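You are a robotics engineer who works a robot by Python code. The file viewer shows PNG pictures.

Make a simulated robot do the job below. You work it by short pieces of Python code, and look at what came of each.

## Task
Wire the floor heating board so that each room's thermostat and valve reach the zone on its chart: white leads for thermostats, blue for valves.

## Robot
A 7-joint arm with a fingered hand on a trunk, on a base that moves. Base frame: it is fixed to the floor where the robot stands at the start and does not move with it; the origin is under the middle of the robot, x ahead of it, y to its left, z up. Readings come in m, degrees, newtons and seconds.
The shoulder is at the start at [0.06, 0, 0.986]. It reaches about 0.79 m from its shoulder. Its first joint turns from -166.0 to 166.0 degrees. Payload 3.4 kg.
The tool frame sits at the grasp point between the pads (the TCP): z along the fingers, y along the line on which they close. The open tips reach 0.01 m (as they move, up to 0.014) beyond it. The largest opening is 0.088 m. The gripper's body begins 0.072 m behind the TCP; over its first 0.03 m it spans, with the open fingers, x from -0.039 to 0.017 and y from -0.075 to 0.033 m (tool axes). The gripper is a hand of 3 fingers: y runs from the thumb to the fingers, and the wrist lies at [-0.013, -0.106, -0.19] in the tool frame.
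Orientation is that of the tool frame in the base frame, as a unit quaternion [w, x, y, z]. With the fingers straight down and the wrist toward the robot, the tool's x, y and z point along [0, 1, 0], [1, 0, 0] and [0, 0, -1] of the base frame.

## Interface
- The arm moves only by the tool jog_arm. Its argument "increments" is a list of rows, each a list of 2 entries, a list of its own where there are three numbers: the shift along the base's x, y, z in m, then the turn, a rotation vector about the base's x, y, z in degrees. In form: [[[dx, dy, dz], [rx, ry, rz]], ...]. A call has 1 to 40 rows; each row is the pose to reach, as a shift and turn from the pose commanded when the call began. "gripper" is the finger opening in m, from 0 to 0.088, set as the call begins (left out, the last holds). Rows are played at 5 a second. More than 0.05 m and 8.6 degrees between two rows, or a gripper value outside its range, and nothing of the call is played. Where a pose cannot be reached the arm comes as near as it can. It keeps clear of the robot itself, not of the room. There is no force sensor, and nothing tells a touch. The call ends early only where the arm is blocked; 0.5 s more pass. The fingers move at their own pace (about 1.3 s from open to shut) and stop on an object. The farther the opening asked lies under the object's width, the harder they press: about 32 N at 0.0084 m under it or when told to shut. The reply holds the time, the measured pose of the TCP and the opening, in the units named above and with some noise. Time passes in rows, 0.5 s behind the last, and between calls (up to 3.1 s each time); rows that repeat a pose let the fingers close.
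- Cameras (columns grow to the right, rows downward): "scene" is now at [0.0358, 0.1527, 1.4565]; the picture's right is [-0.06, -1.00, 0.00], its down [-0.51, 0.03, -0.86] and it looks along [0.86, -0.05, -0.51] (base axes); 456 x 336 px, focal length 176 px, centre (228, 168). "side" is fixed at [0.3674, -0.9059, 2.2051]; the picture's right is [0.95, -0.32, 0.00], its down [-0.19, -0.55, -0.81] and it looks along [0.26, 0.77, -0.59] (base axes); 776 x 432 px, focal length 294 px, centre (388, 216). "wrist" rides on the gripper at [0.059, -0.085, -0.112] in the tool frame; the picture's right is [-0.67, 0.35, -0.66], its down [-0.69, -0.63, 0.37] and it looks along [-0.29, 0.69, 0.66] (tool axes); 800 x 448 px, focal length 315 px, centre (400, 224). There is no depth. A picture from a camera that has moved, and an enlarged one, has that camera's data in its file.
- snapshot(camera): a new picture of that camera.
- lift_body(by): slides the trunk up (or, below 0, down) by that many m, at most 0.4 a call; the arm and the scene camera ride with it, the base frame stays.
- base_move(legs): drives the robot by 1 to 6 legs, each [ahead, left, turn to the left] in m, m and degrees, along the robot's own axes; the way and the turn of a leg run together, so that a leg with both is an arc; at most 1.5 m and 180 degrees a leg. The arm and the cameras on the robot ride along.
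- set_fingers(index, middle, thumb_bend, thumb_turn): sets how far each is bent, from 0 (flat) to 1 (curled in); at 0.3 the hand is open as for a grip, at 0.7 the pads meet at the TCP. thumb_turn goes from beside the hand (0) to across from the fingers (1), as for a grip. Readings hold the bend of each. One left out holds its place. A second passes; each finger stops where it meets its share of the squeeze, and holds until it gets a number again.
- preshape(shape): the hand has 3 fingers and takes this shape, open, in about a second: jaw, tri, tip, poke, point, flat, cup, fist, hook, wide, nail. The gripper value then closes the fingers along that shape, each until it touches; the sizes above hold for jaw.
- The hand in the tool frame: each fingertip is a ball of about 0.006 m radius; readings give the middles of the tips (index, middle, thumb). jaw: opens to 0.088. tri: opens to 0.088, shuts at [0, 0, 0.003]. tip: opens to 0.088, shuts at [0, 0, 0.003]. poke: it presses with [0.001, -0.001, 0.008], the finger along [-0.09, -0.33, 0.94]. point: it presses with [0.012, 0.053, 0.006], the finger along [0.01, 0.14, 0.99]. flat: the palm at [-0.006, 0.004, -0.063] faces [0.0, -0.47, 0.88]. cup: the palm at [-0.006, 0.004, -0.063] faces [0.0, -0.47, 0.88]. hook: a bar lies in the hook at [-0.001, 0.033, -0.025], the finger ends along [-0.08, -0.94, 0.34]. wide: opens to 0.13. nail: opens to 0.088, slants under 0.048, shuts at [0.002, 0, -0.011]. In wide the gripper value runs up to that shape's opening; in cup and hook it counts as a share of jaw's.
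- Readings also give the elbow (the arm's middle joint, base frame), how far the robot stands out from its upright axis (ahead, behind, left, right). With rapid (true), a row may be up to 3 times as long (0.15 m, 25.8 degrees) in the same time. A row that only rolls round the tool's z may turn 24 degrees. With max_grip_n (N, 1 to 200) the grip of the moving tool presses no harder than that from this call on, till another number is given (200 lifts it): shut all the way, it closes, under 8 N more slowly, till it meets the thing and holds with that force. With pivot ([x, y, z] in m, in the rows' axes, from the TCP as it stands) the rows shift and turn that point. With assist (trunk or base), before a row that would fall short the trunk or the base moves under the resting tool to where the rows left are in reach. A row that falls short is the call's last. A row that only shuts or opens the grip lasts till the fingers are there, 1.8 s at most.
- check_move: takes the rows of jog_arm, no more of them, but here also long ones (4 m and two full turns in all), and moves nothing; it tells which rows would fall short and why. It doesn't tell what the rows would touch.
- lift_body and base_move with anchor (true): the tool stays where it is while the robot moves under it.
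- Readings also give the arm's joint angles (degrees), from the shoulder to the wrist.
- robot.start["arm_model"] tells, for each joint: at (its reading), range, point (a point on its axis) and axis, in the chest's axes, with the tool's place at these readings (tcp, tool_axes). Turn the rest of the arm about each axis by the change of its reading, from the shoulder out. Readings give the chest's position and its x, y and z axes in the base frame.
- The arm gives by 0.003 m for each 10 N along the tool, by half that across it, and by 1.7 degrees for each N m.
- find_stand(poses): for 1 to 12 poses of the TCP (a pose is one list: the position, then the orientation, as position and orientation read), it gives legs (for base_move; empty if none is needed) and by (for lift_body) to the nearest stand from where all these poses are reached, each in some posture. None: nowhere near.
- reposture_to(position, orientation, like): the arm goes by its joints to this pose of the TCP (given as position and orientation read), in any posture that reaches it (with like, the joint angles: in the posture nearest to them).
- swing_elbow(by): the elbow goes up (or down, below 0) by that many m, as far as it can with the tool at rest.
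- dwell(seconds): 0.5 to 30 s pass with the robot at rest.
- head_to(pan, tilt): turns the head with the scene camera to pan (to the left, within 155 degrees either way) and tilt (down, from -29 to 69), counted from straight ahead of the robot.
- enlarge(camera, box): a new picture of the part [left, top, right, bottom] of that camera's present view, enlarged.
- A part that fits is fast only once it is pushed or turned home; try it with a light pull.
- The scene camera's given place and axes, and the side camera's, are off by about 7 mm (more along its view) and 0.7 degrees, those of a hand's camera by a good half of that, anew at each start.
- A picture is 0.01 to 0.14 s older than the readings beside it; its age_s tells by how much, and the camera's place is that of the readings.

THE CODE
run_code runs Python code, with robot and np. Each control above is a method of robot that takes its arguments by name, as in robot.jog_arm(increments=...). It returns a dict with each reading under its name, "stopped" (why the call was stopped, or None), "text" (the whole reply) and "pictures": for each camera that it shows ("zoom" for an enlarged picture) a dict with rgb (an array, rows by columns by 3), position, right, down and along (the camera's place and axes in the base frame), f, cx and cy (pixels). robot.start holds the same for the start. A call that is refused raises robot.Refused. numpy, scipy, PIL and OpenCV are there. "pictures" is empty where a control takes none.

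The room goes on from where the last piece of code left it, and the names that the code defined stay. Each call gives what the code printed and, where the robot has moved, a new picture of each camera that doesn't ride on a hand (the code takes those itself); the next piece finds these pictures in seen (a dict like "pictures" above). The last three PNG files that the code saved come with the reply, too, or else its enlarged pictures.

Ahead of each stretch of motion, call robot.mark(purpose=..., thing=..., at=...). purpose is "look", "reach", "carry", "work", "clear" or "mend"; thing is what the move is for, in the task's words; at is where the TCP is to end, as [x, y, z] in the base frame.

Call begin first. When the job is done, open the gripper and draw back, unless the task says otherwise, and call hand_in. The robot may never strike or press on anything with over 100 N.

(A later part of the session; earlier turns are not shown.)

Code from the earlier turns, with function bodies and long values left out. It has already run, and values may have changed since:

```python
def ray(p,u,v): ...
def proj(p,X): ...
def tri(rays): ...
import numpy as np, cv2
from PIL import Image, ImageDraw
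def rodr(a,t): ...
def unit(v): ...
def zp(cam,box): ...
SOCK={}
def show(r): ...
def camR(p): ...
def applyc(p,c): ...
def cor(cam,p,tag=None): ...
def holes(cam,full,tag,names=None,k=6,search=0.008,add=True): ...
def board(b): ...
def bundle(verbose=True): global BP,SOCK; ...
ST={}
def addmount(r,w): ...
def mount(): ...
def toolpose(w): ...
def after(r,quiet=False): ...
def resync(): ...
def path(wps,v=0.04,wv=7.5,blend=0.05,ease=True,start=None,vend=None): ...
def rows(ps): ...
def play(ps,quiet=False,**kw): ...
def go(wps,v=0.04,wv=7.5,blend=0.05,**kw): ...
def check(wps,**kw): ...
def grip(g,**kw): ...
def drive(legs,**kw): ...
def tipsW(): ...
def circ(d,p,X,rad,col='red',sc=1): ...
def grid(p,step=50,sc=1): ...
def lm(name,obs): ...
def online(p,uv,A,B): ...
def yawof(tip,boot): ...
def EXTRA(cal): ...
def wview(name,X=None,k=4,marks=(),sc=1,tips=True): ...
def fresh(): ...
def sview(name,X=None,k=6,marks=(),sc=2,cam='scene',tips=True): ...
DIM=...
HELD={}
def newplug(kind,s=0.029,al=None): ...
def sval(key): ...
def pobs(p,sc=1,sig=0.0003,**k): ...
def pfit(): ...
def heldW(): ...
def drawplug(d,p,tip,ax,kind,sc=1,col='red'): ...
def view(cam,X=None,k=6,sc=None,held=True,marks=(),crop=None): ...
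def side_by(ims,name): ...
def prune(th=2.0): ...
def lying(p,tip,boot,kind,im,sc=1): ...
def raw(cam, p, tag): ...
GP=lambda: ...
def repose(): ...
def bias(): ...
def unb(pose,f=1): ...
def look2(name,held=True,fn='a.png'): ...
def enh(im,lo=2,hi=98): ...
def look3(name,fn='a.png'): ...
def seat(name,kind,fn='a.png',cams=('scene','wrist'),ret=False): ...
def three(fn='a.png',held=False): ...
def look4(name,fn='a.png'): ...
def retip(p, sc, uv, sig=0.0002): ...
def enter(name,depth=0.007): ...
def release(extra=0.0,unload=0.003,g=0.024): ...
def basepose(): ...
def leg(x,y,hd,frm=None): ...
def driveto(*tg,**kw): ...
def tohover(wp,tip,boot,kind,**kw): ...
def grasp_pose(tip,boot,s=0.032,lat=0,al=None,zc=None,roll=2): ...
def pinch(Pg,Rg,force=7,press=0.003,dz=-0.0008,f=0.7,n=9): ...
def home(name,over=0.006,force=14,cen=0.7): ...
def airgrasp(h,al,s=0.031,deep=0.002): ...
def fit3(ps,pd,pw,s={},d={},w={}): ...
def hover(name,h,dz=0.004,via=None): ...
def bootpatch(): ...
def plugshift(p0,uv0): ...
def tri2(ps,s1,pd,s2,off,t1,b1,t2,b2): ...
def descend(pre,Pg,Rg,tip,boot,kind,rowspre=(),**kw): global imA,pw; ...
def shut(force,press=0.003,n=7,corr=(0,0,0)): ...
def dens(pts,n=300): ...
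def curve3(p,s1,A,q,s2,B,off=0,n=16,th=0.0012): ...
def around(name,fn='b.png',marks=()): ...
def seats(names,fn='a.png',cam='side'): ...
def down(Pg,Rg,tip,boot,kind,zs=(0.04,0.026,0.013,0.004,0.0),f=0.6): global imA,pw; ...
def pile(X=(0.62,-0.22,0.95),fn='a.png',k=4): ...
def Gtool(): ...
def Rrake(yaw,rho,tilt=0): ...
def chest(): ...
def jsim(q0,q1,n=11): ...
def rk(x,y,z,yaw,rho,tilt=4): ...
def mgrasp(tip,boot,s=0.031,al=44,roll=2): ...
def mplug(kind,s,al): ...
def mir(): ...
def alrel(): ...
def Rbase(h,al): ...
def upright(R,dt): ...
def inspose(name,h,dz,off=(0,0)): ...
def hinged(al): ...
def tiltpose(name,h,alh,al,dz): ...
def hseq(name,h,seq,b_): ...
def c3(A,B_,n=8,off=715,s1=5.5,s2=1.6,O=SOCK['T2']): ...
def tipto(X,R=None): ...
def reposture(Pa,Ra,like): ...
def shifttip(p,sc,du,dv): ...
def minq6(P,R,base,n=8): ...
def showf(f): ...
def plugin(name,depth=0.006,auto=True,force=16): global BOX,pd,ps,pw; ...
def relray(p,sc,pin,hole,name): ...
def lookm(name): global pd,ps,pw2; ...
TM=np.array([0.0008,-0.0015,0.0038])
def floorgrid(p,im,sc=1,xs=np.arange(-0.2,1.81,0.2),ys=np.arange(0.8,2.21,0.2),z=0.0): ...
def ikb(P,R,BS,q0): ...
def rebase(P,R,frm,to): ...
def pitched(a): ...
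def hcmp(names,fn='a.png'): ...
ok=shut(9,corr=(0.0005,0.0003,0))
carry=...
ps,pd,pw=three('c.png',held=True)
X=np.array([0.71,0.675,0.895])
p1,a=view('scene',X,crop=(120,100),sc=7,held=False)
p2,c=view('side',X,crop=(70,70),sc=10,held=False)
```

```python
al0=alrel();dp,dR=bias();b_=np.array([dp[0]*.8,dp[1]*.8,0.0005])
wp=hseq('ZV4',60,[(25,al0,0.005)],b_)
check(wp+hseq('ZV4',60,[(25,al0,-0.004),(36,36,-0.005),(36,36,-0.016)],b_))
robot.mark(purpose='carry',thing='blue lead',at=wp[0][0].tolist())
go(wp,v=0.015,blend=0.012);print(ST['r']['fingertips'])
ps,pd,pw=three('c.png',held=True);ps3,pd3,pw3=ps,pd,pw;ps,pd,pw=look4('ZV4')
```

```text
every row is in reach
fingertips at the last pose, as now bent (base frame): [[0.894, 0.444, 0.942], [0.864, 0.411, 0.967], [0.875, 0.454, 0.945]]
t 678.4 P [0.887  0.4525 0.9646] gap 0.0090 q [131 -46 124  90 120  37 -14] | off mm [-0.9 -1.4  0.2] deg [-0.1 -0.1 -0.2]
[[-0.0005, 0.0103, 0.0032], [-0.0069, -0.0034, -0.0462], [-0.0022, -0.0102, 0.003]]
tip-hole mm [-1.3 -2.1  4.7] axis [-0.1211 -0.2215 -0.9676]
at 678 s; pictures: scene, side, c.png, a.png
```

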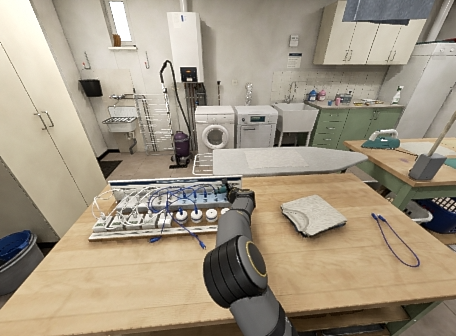

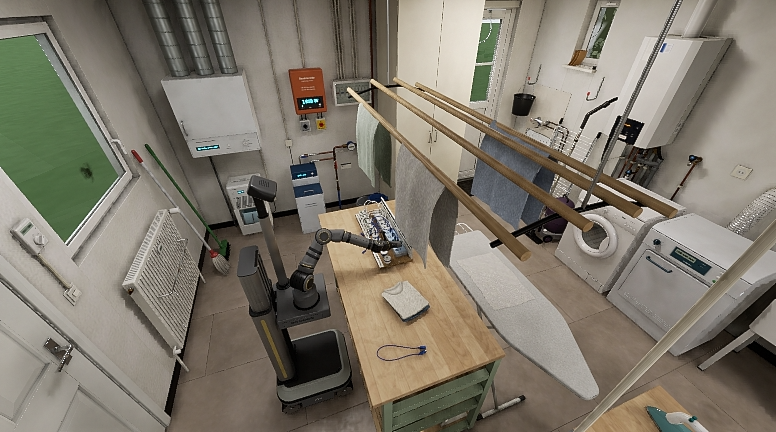

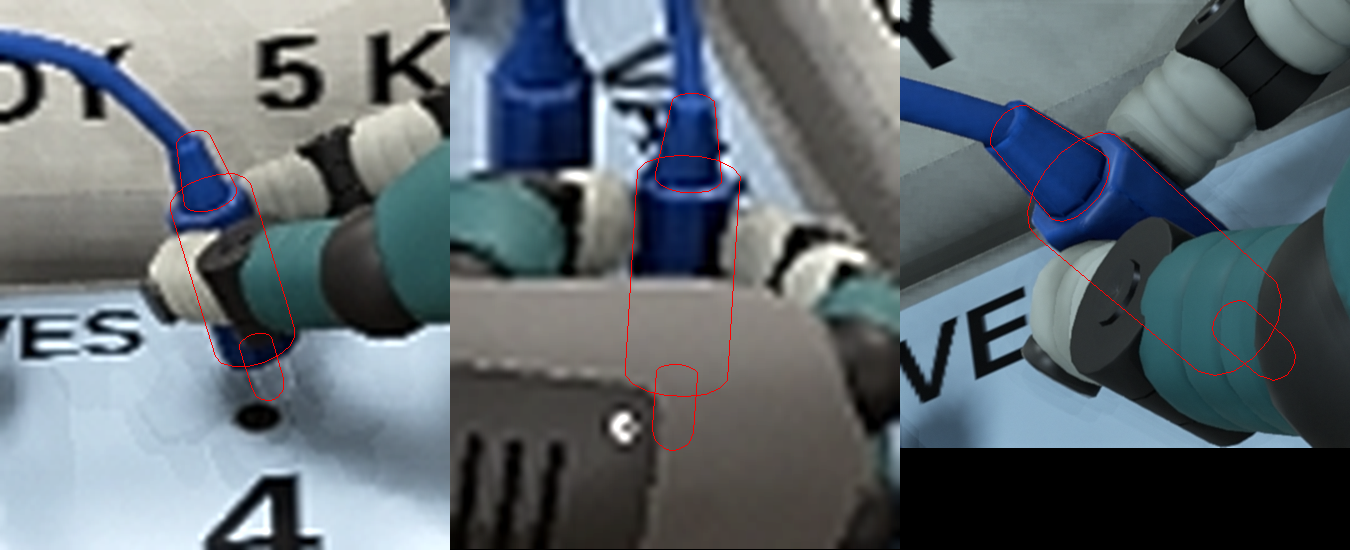

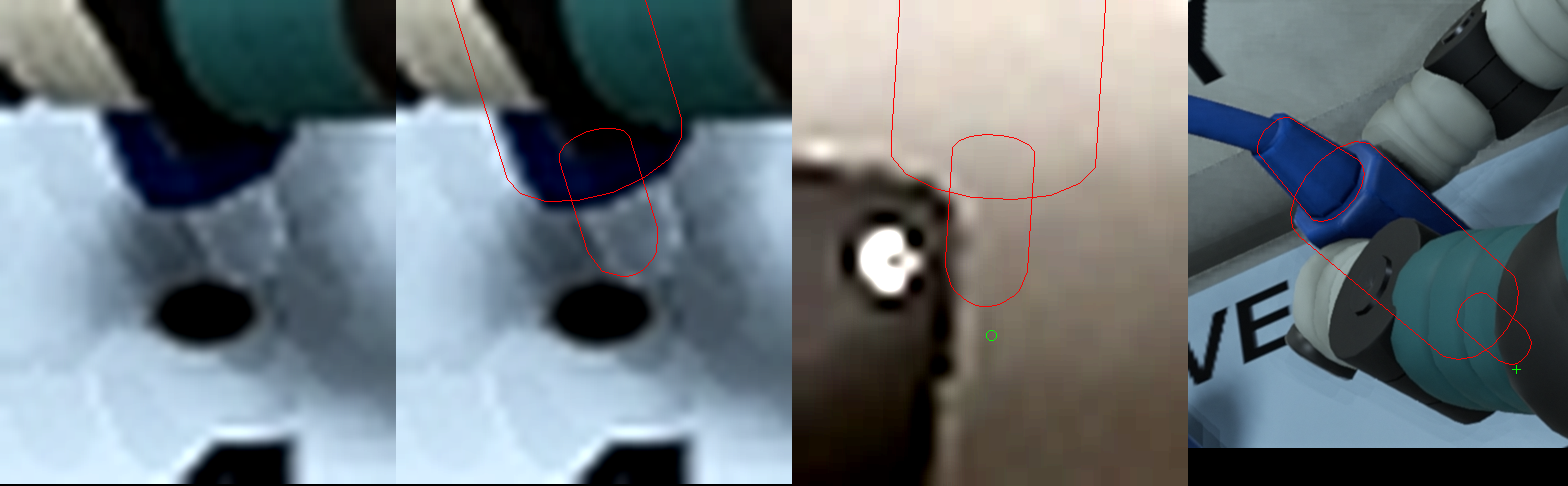

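```python
shifttip(ps,11,11,6)
t,d=heldW();D=DIM['b'];Xr=t-d*(D['pin']+D['body']+0.002);u,v=proj(cor('wrist',ST['w']),Xr);BOX=[u-80,v-45,u+80,v+45]
p0=zp('wrist',BOX);uv0=proj(cor('wrist',p0),Xr)
enter('ZV4',0.0035);print(plugshift(p0,uv0))
ps,pd,pw=look4('ZV4')
```

```text
retip [-0.3 -0.7 -0.3]
shift [ 1.6  2.8 -4.4]
t 679.9 P [0.8892 0.4558 0.9586] gap 0.0078 q [131 -48 124  90 121  37 -14] | off mm [-0.3 -0.9  3.1] deg [ 0.  -0.2 -0.2]
[[0.0009, 0.0109, 0.0037], [-0.0069, -0.0034, -0.0462], [-0.0012, -0.0099, 0.002]] [ 0.7  0.5 -1.7]
(array([-0.2775, -0.7401]), 0.8854968547821045)
tip-hole mm [ 0.7  0.5 -1.7] axis [-0.1196 -0.2198 -0.9682]
at 680 s; pictures: scene, side, a.png
```

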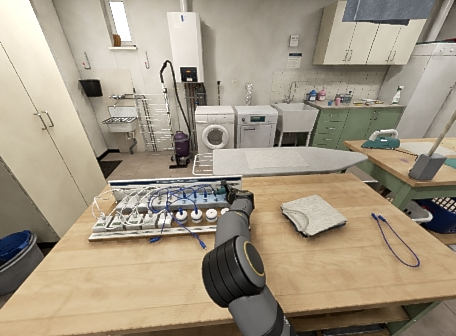

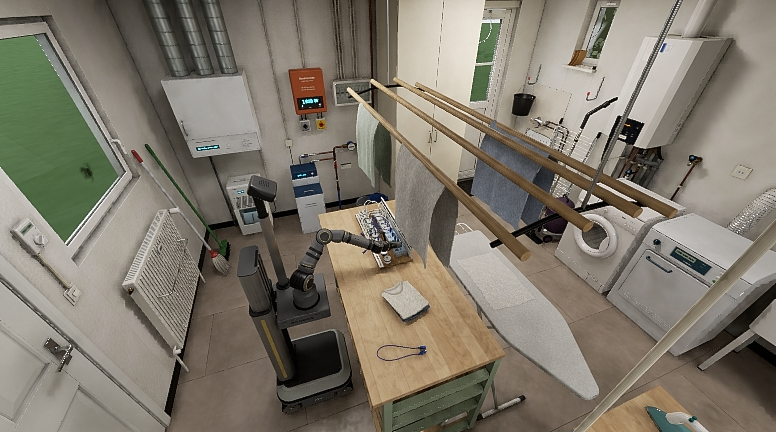

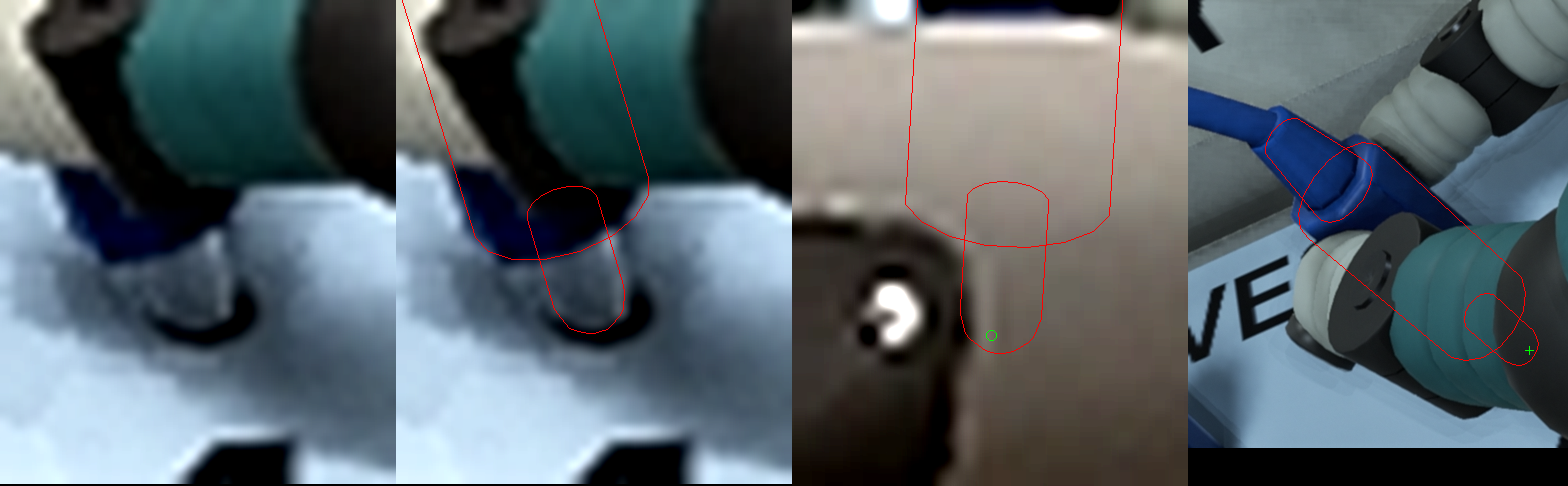

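```python
def rightit(name,pitch,dz=-0.0015,off=(0,0),n=5):
    G_=Gtool();Gw=ST['P']+ST['R']@G_;print('G',np.round((Gw-SOCK[name])*1e3,1))
    c0,R0=ST['cP'].copy(),ST['cR'].copy();Gc=c0+R0@G_
    dG=SOCK[name]-Gw+[off[0],off[1],0];dG[2]=dz
    yax=R0[:,1].copy()
    pit=lambda a: rodr(yax,np.radians(a))@R0
    sg=1 if pit(10)[2,2]<R0[2,2] else -1
    fs=np.linspace(0,1,n+1)[1:]
    play([(Gc+dG*np.array([f**0.8,f**0.8,f**2])-pit(sg*pitch*f**1.3)@G_,pit(sg*pitch*f**1.3)) for f in fs])
    Gw=ST['P']+ST['R']@G_;print('G',np.round((Gw-SOCK[name])*1e3,1),ST['r']['fingertips'])
    s_=np.linalg.norm(HELD['tip']-G_);HELD['d']=ST['R'].T@unit(SOCK[name]-[0,0,0.002]-Gw);HELD['tip']=G_+HELD['d']*s_;print(alrel())
rightit('ZV4',11,dz=-0.0005)
ps,pd,pw=three('c.png',held=True);ps,pd,pw=look4('ZV4')
```

```text
G [ 4.2  6.9 26.6]
t 681.4 P [0.8845 0.4495 0.9564] gap 0.0065 q [131 -48 120  85 100  37   0] | off mm [-1.1 -0.6  0.9] deg [ 0.1 -0.2  0.1]
G [-0.8  0.3 24. ] [[0.0006, 0.0102, 0.0032], [-0.0069, -0.0034, -0.0462], [-0.0002, -0.0114, 0.0034]]
36.015547392873565
tip-hole mm [ 0.1 -0.  -5.2] axis [ 0.0321 -0.0133 -0.9994]
at 681 s; pictures: scene, side, c.png, a.png
```

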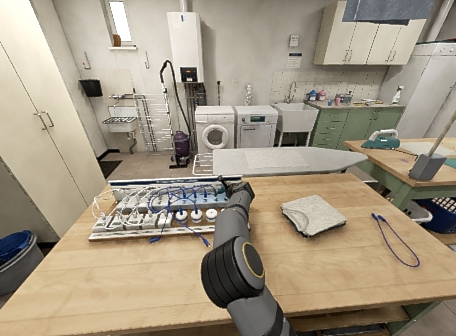

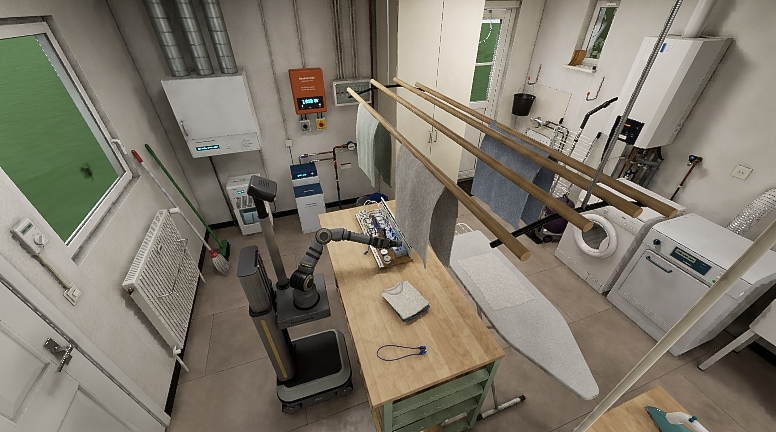

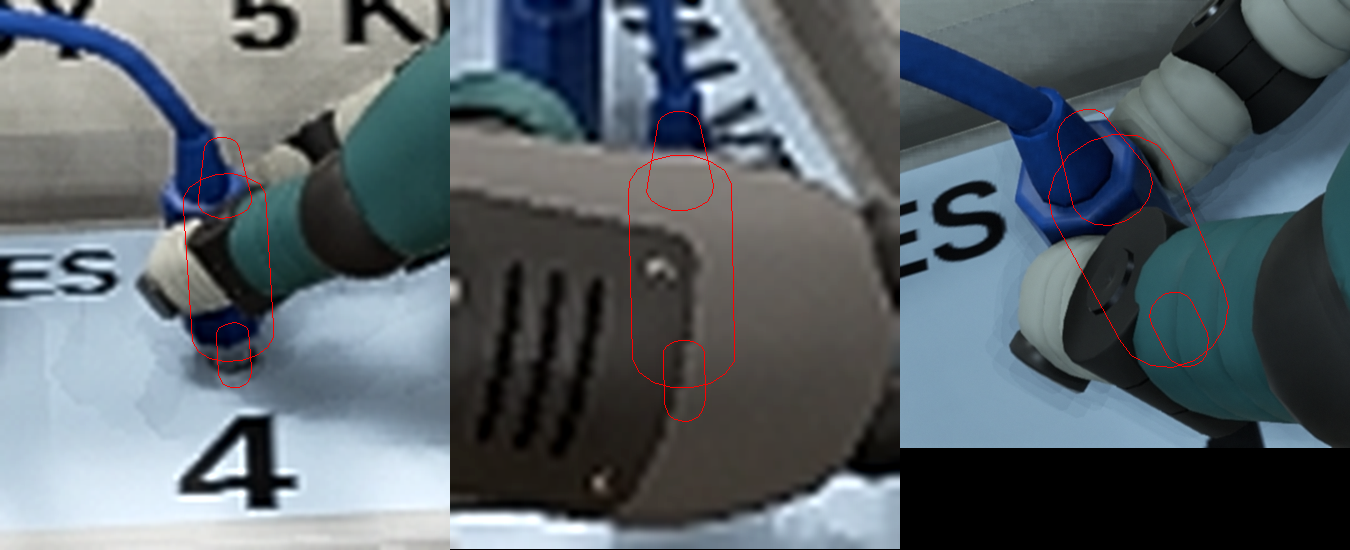

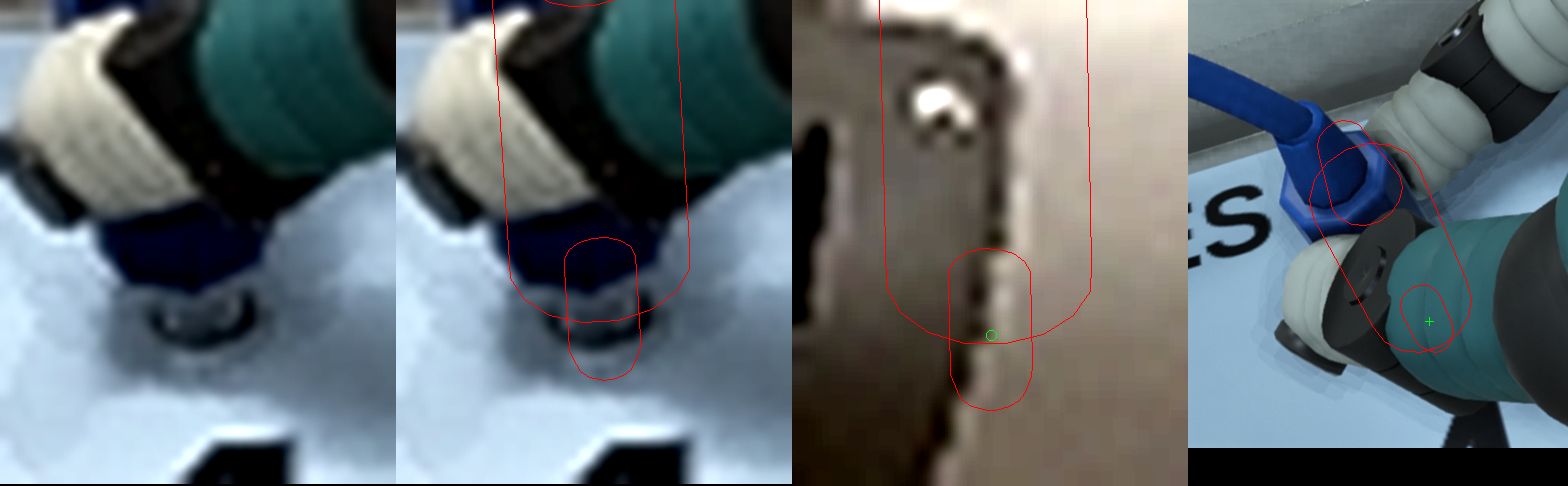

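```python
c0,R0=ST['cP'].copy(),ST['cR'].copy()
play([(c0+d_,R0) for d_ in ([0.0003,-0.0013,-0.0003],[0.0006,-0.0026,-0.0012],[0.0006,-0.0028,-0.003])])
print(ST['r']['fingertips'],'tips',[np.round((t-SOCK['ZV4'])*1e3,1) for t in tipsW()])
hcmp(['ZV3','ZV4']);seat('ZV4','b','c.png',cams=('scene','side','wrist'))
```

```text
t 682.7 P [0.8841 0.4461 0.9544] gap 0.0078 q [131 -48 120  85 100  37  -1] | off mm [-2.1 -1.1  1.9] deg [ 0.  -0.2  0. ]
[[0.0006, 0.0102, 0.0032], [-0.0075, -0.0025, -0.0482], [-0.0003, -0.0098, 0.0022]] tips [array([ 8.1, -8. , 20.9]), array([-22.6, -43.8,  46.2]), array([-9.6,  0.7, 24. ])]
at 683 s; pictures: scene, side, a.png, c.png
```

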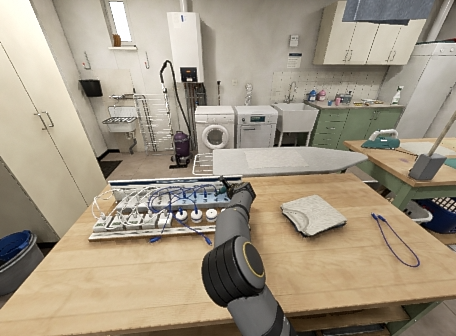

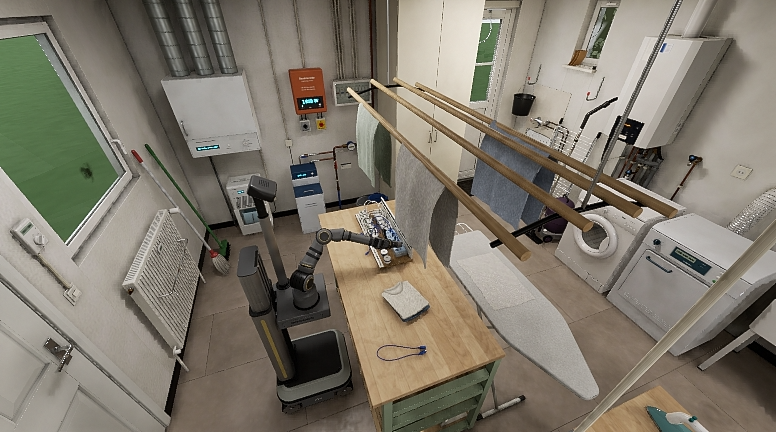

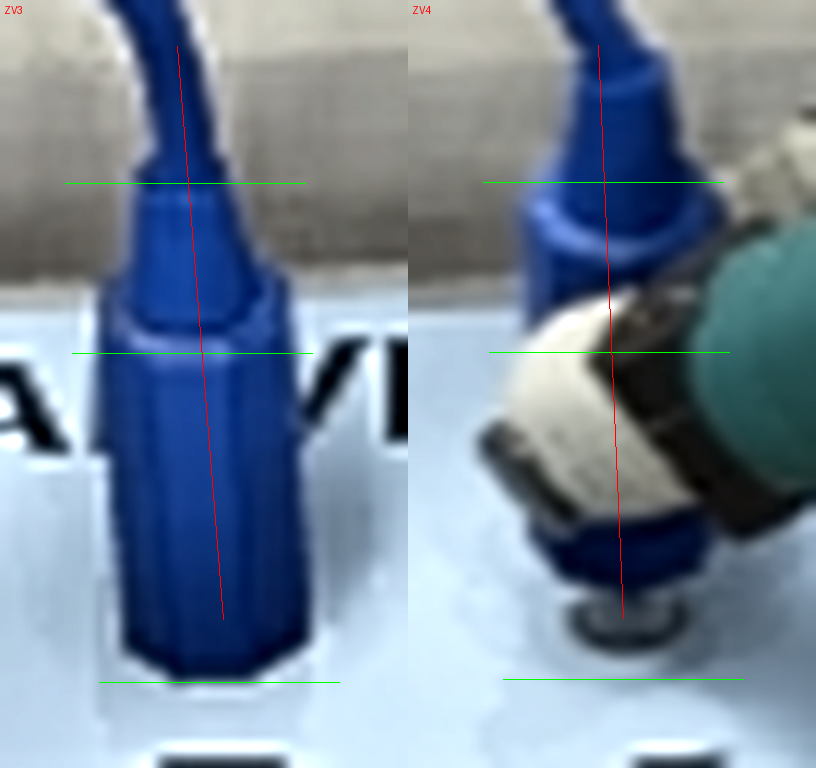

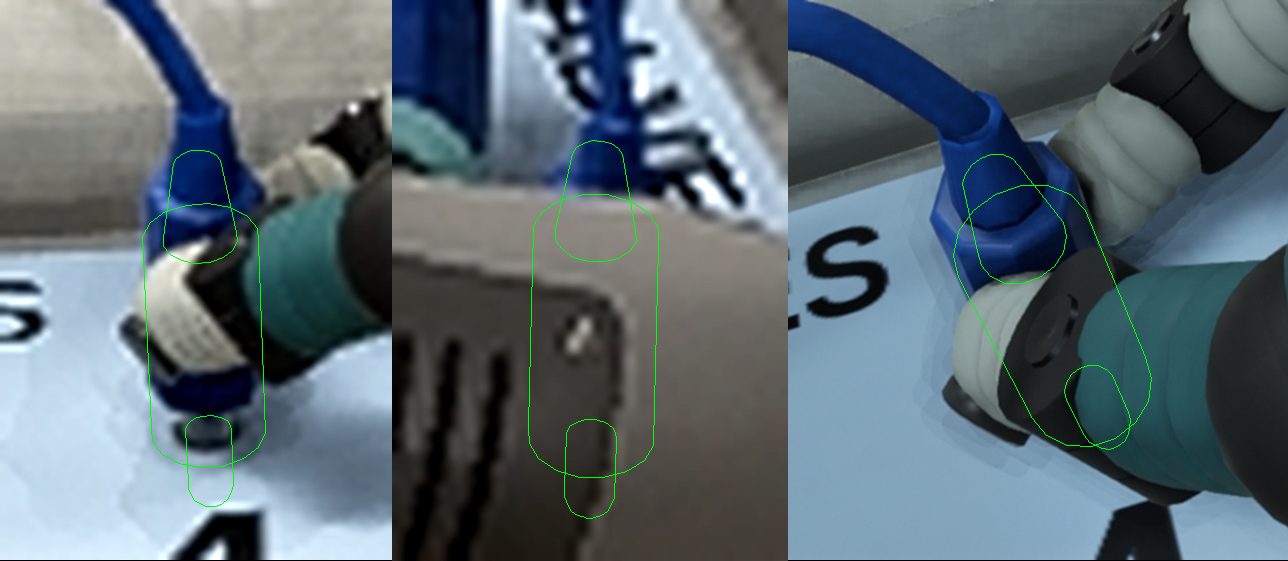

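```python
c0,R0=ST['cP'].copy(),ST['cR'].copy()
play([(c0+d_,R0) for d_ in ([0,0.0004,-0.002],[0,0.0006,-0.004],[0,0.0006,-0.0055])],max_grip_n=12)
ft=np.array(ST['r']['fingertips']);print(ft.tolist(),np.linalg.norm(ft[0]-ft[2]),'tips',[np.round((t-SOCK['ZV4'])*1e3,1) for t in tipsW()])
hcmp(['ZV3','ZV4']);seat('ZV4','b','c.png',cams=('scene','side','wrist'))
```

```text
t 684.5 P [0.8859 0.4445 0.9488] gap 0.0067 q [131 -49 121  85 102  37  -2] | off mm [-0.3 -3.3  1.7] deg [ 0.  -0.2  0.1]
[[0.0005, 0.005, 0.0021], [-0.007, -0.0026, -0.0426], [-0.0016, -0.0051, 0.0003]] 0.010471867073258714 tips [array([ 5.1, -7.9, 16.7]), array([-18.8, -41. ,  37.8]), array([-5. , -5.2, 17.7])]
at 685 s; pictures: scene, side, a.png, c.png
```

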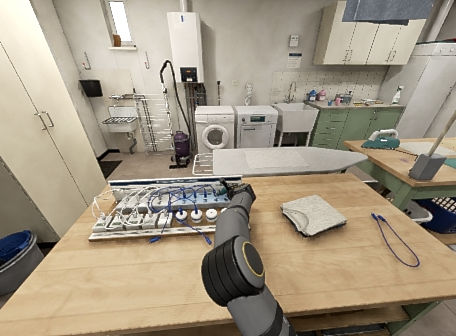

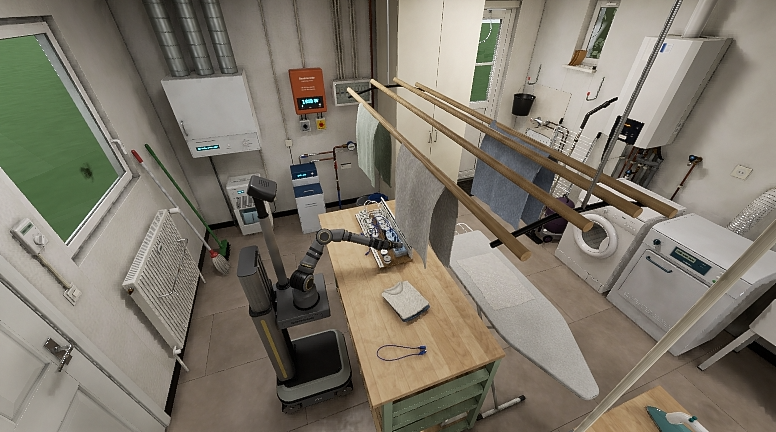

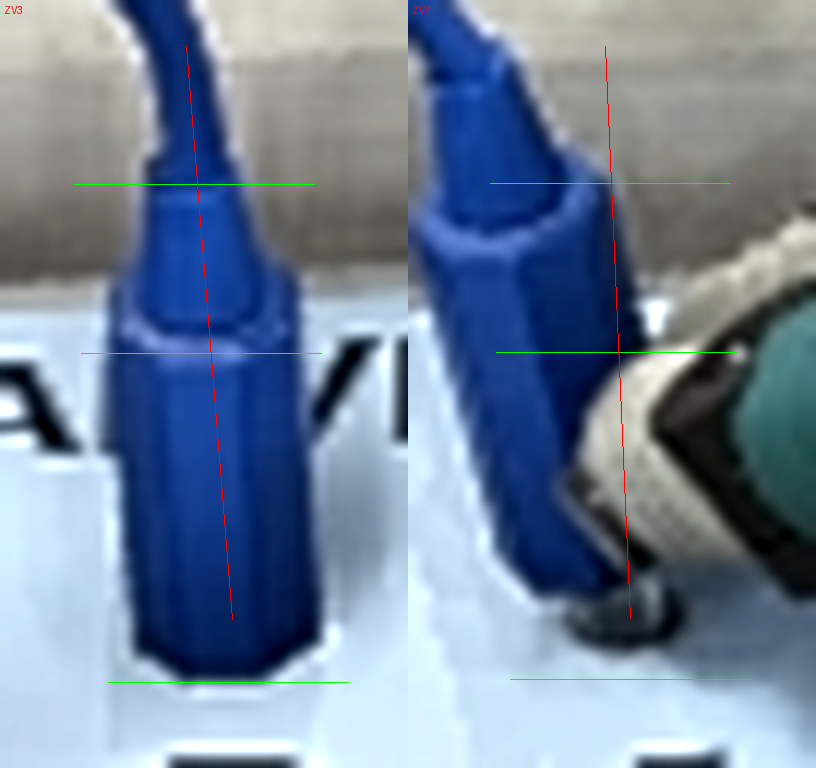

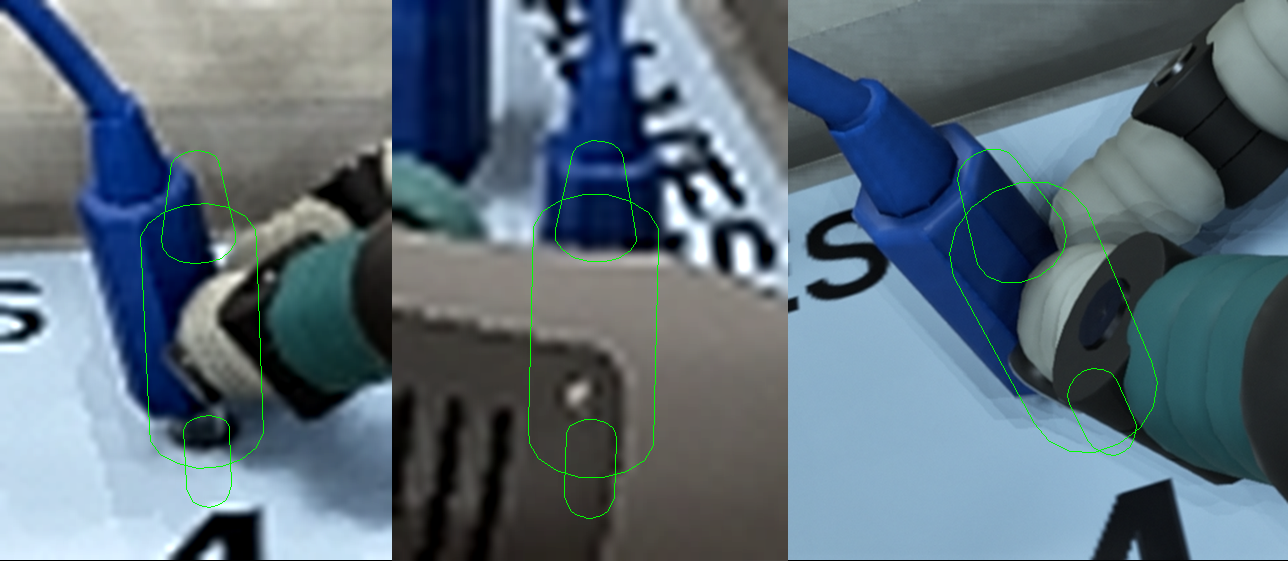

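```python
name='ZV4';X=SOCK[name]+[0,0,0.02]
p1,a=view('scene',X,crop=(56,80),sc=7,held=False);p2,c=view('side',X,crop=(36,51),sc=11,held=False);p3,b=view('wrist',X,k=4.5,crop=(400,448),sc=1.25,held=False)
side_by([a,c,b],'c.png')
Bw,e=tri([ray(p1,113/7,106/7),ray(p3,(852-788)/1.25,105/1.25),ray(p2,(607-392)/11,92/11)]);Rw,e2=tri([ray(p1,135/7,188/7),ray(p3,(913-788)/1.25,178/1.25),ray(p2,(602-392)/11,160/11)])
print(np.round((Bw-SOCK[name])*1e3,1),np.round(np.array(e)*1e3,1),np.round((Rw-SOCK[name])*1e3,1),np.round(np.array(e2)*1e3,1))
dW=unit(SOCK[name]-[0,0,0.0015]-Bw);Tw=Bw+dW*0.046;print(dW,np.round((Tw-SOCK[name])*1e3,1))
for p,im,s in ((p1,a,7),(p2,c,11),(p3,b,1.25)): drawplug(ImageDraw.Draw(im),p,Tw,dW,'b',s)
side_by([a,c,b],'c.png')
```

```text
[ 5.3  8.3 39.5] [0.6 2.2 2.8] [ 3.9  6.6 30.7] [0.4 1.8 1.4]
[-0.1254 -0.1962 -0.9725] [-0.5 -0.7 -5.2]
at 685 s; pictures: c.png
```

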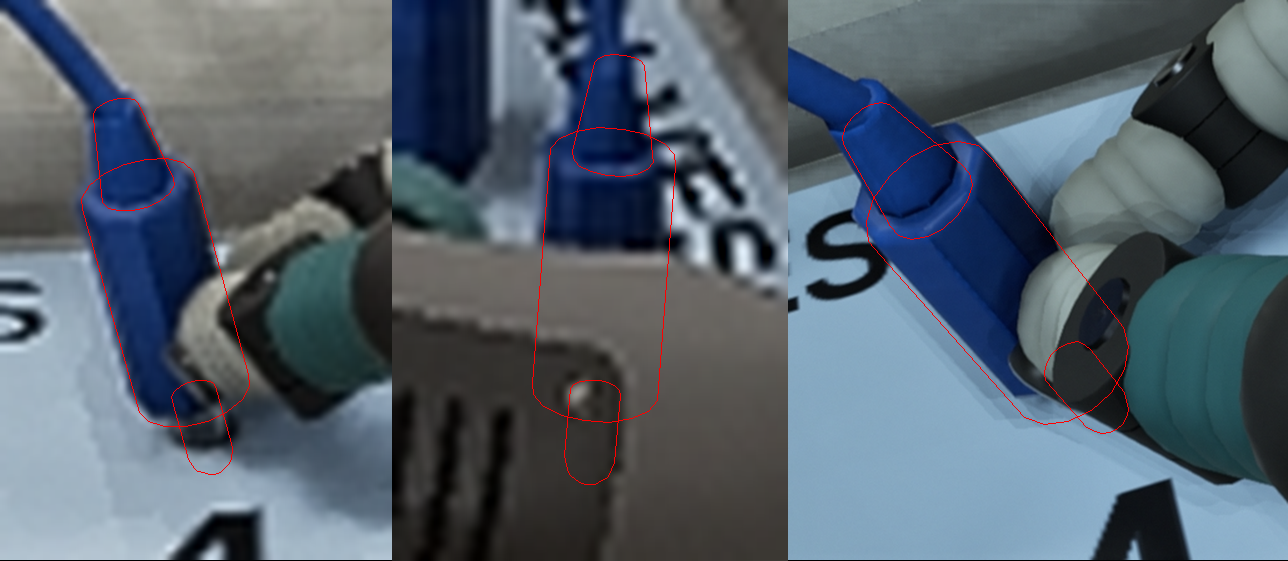

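```python
R0=ST['cR'].copy();G=SOCK[name]+[0.0024,0.0044,0.0215];Pn=G-R0@TM+[0.001,0.001,0]
Pa=ST['P']+[0.0005,0.001,0]
robot.mark(purpose='mend',thing='blue lead',at=Pn.tolist())
play([(Pa,R0),(Pa+[0,0,0.001],R0),(Pa+[0,0,0.004],R0),((Pa+Pn)/2+[0,0,0.002],R0),(Pn,R0)],gripper=0.020,max_grip_n=9)
print('tips',[np.round((t-SOCK[name])*1e3,1) for t in tipsW()])
p1,a=view('scene',X,crop=(56,80),sc=7,held=False);p2,c=view('side',X,crop=(36,51),sc=11,held=False);p3,b=view('wrist',X,k=4.5,crop=(400,448),sc=1.25,held=False)
for p,im,s in ((p1,a,7),(p2,c,11),(p3,b,1.25)): drawplug(ImageDraw.Draw(im),p,Tw,dW,'b',s)
side_by([a,c,b],'c.png')
```

```text
t 686.2 P [0.8884 0.4519 0.9539] gap 0.0196 q [131 -49 120  84 100  37   1] | off mm [-0.7 -1.3  0.6] deg [-0.  -0.2  0.1]
tips [array([16.1, -5.1, 19. ]), array([-15.3, -30.5,  40.3]), array([-11.1,  10.2,  24.9])]
at 686 s; pictures: scene, side, c.png
```

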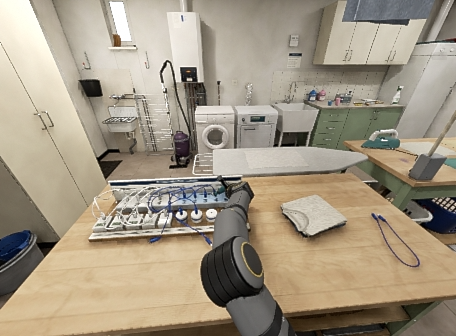

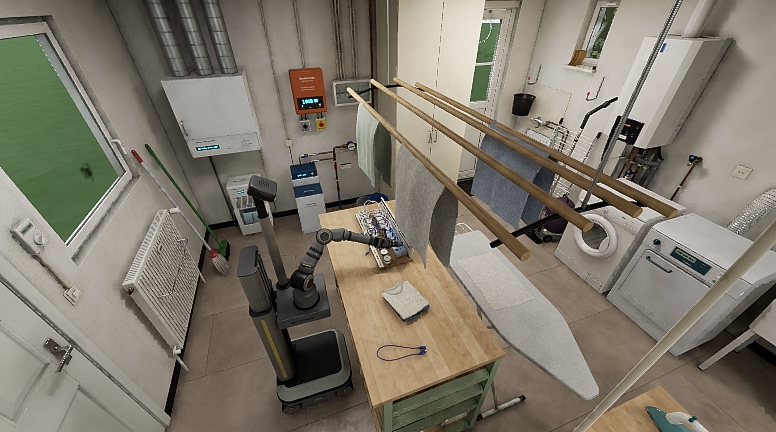

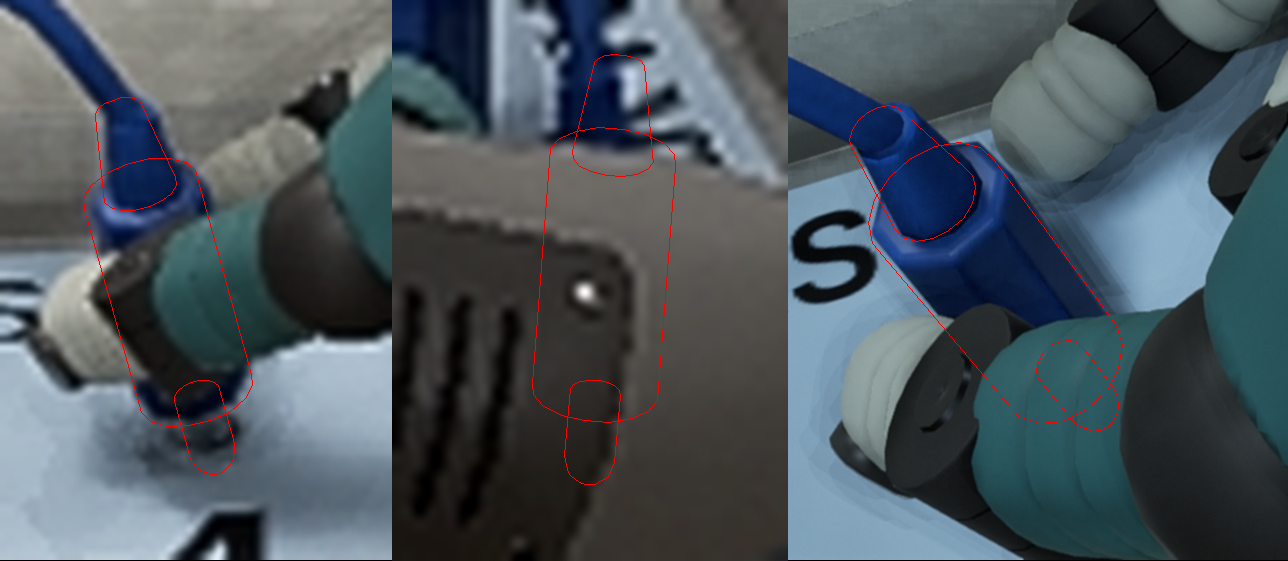

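```python
c0=ST['cP']+[-0.0008,0.0012,0];R0=ST['cR'].copy()
robot.mark(purpose='work',thing='blue lead',at=(ST['P']-[0.002,0.004,0.006]).tolist())
play([(c0,R0)]*6,gripper=0.0,max_grip_n=9)
ft=np.array(ST['r']['fingertips']);gap=np.linalg.norm(ft[0]-ft[2]);tm=(tipsW()[0]+tipsW()[2])/2-SOCK[name];print(ft.tolist(),gap,np.round(tm*1e3,1))
if 0.018<gap<0.024:
    sh=np.array([-tm[0]-0.0003,-tm[1]-0.0005,-0.001])
    play([(c0+sh*f,R0) for f in (0.35,0.75,1.0)])
    ft=np.array(ST['r']['fingertips']);gap=np.linalg.norm(ft[0]-ft[2]);tm=(tipsW()[0]+tipsW()[2])/2-SOCK[name];print(ft.tolist(),gap,np.round(tm*1e3,1))
hcmp(['ZV3','ZV4']);seat('ZV4','b','c.png',cams=('scene','side','wrist'))
```

```text
t 687.6 P [0.8872 0.4545 0.9525] gap 0.0103 q [131 -49 120  84 100  37   1] | off mm [-1.1  0.1 -0.7] deg [ 0.1 -0.1  0.1]
[[0.0017, 0.009, 0.0027], [-0.0074, -0.0033, -0.0456], [0.0001, -0.0121, 0.0023]] 0.021164356829348724 [ 1.1  5.8 21.6]
t 688.5 P [0.886  0.4469 0.9538] gap 0.0084 q [131 -49 120  85 101  37   0] | off mm [-0.9 -1.2  1.6] deg [-0.  -0.2  0.1]
[[0.0007, 0.0075, 0.0024], [-0.0075, -0.0019, -0.0483], [0.0011, -0.0123, 0.002]] 0.019808079159777205 [-0.9 -1.6 23.2]
at 689 s; pictures: scene, side, a.png, c.png
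```

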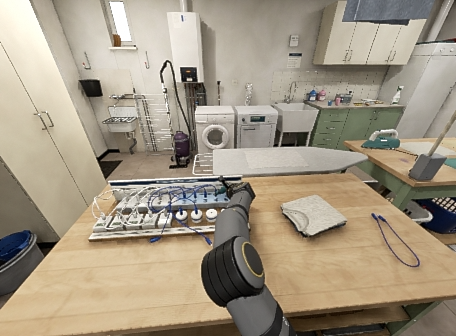

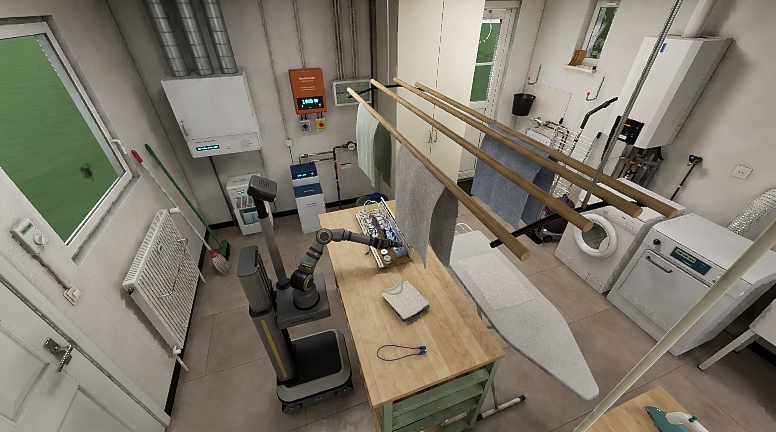

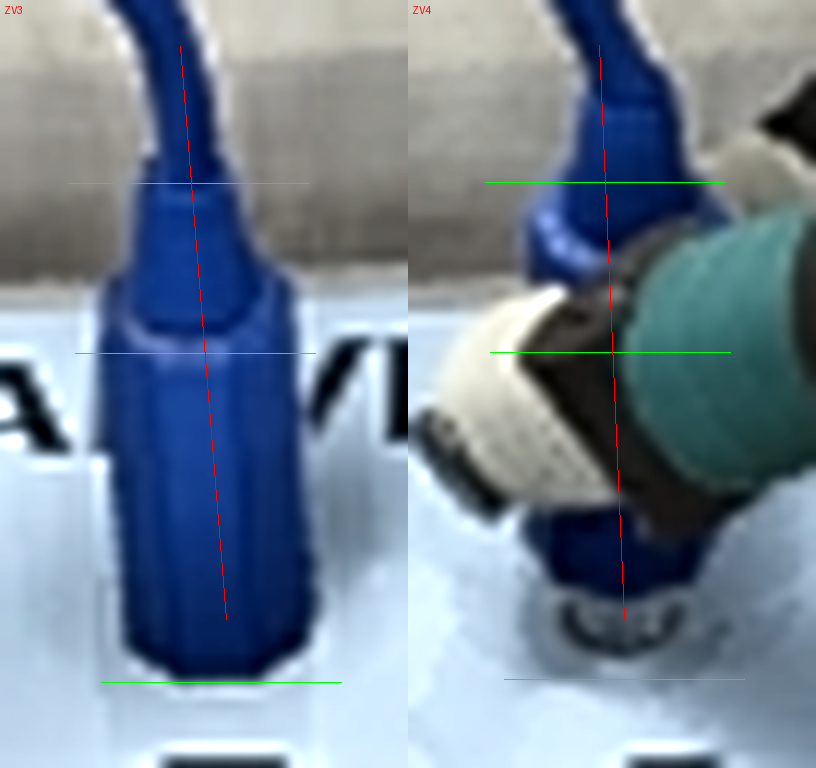

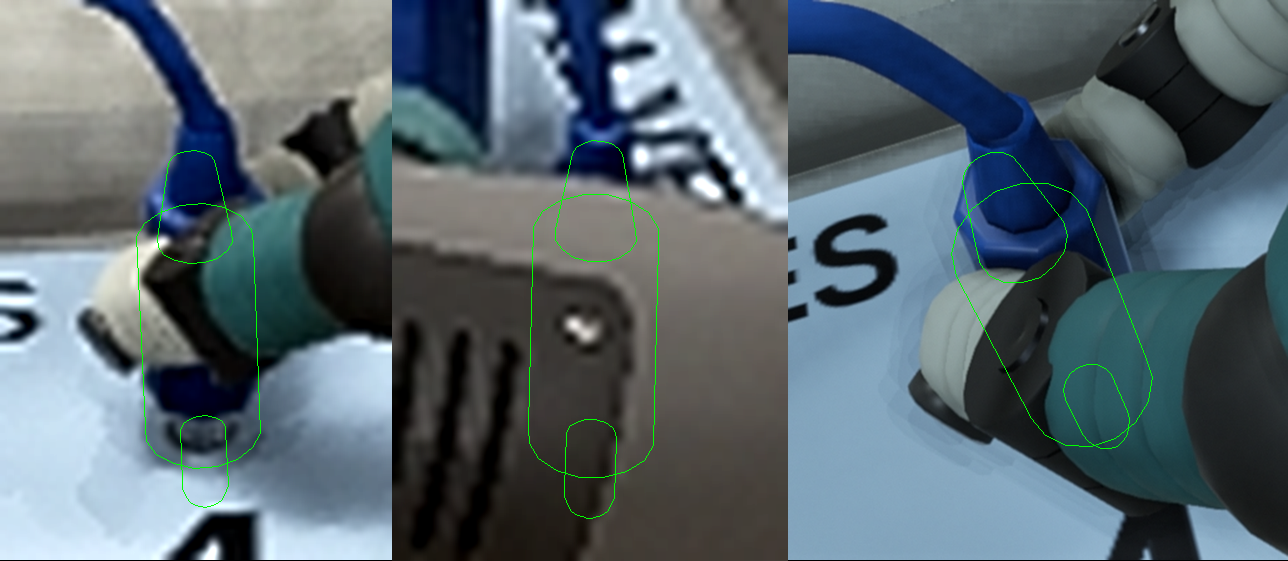

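```python
c0,R0=ST['cP'].copy(),ST['cR'].copy()
play([(c0+[0.0002,y,-z],R0) for y,z in ((0.001,0.001),(0.0015,0.0035),(0.0018,0.006),(0.002,0.0085),(0.0022,0.0105),(0.0023,0.012))],max_grip_n=15)
ft=np.array(ST['r']['fingertips']);gap=np.linalg.norm(ft[0]-ft[2]);tm=(tipsW()[0]+tipsW()[2])/2-SOCK[name];print(ft.tolist(),gap,np.round(tm*1e3,1))
hcmp(['ZV3','ZV4']);seat('ZV4','b','c.png',cams=('scene','side','wrist'))
```

```text
t 690.0 P [0.888  0.4469 0.9447] gap 0.0084 q [131 -50 121  85 103  37  -3] | off mm [ 0.9 -3.5  4.5] deg [ 0.2 -0.4 -0.1]
[[0.002, 0.0078, 0.0025], [-0.0075, -0.0019, -0.0483], [0.0026, -0.011, 0.0019]] 0.018819139193916385 [ 2.3 -1.4 15.1]
at 690 s; pictures: scene, side, a.png, c.png
```

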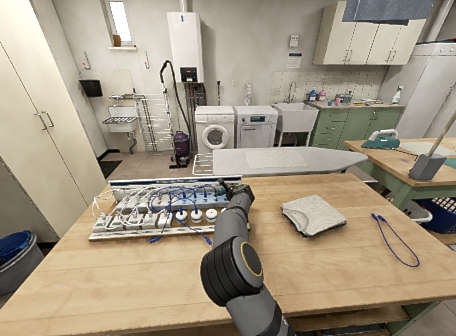

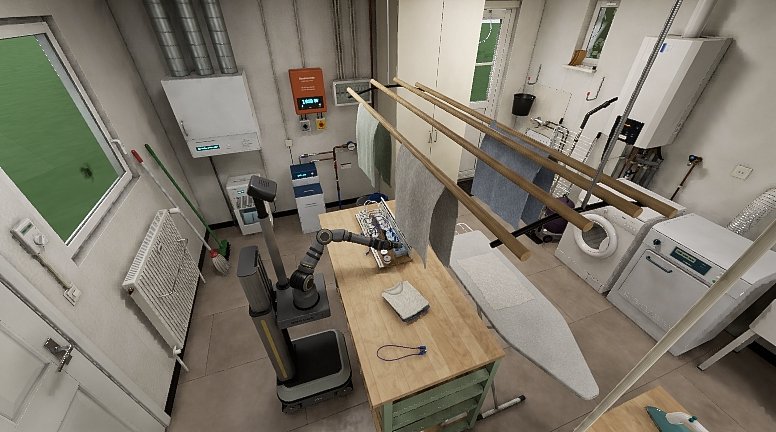

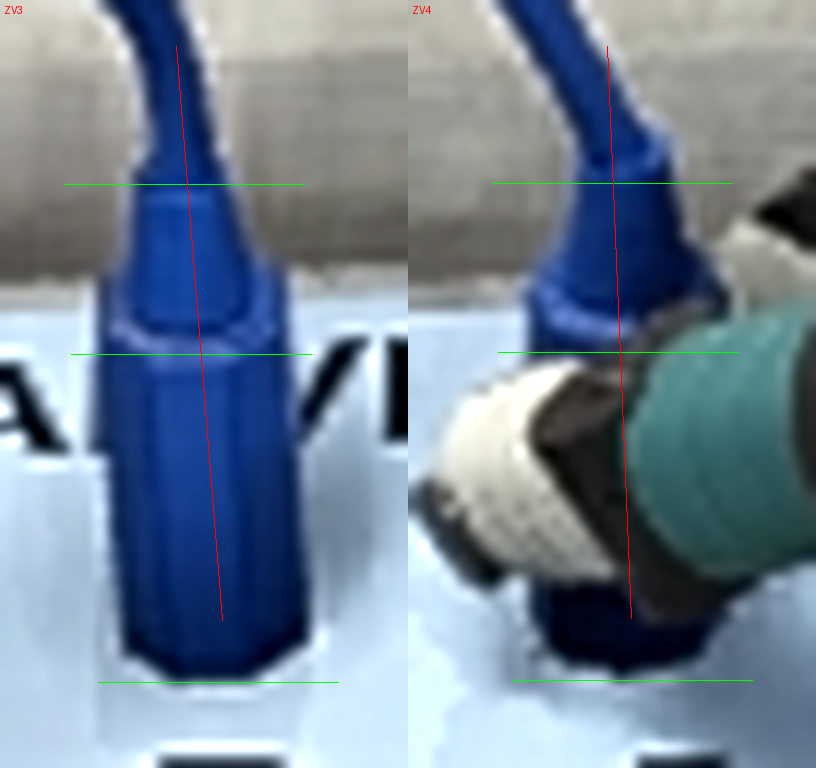

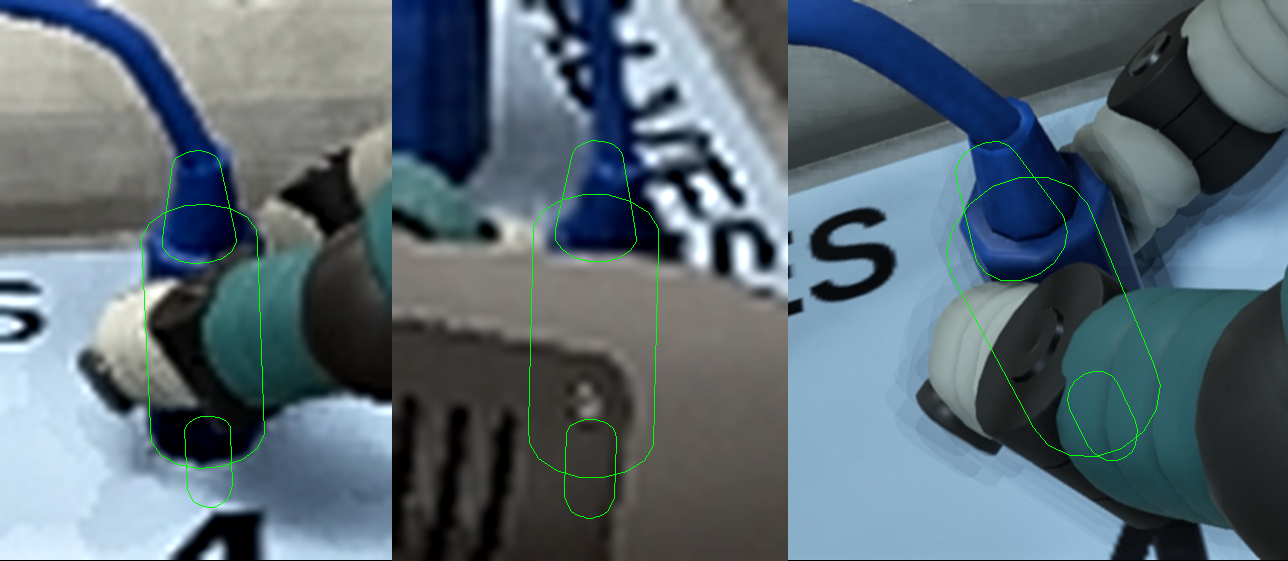

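```python
c0,R0=ST['cP'].copy(),ST['cR'].copy()
play([(c0+d_,R0) for d_ in ([-0.001,0.0004,0.001],[-0.0017,0.0007,-0.0005],[-0.0017,0.0007,-0.0025])],max_grip_n=17)
ft=np.array(ST['r']['fingertips']);gap=np.linalg.norm(ft[0]-ft[2]);tm=(tipsW()[0]+tipsW()[2])/2-SOCK[name];print(ft.tolist(),gap,np.round(tm*1e3,1))
hcmp(['ZV3','ZV4']);psb,pdb=pile((0.72,0.56,0.92),'b.png',5)
```

```text
t 691.0 P [0.8855 0.4475 0.9439] gap 0.0075 q [131 -49 121  85 104  37  -3] | off mm [ 0.1 -3.6  6.1] deg [ 0.1 -0.7 -0.2]
[[0.0009, 0.0078, 0.0027], [-0.0075, -0.0019, -0.0483], [0.002, -0.0105, 0.0018]] 0.01835510828080292 [-0.3 -1.2 13.5]
at 691 s; pictures: scene, side, a.png, b.png
```

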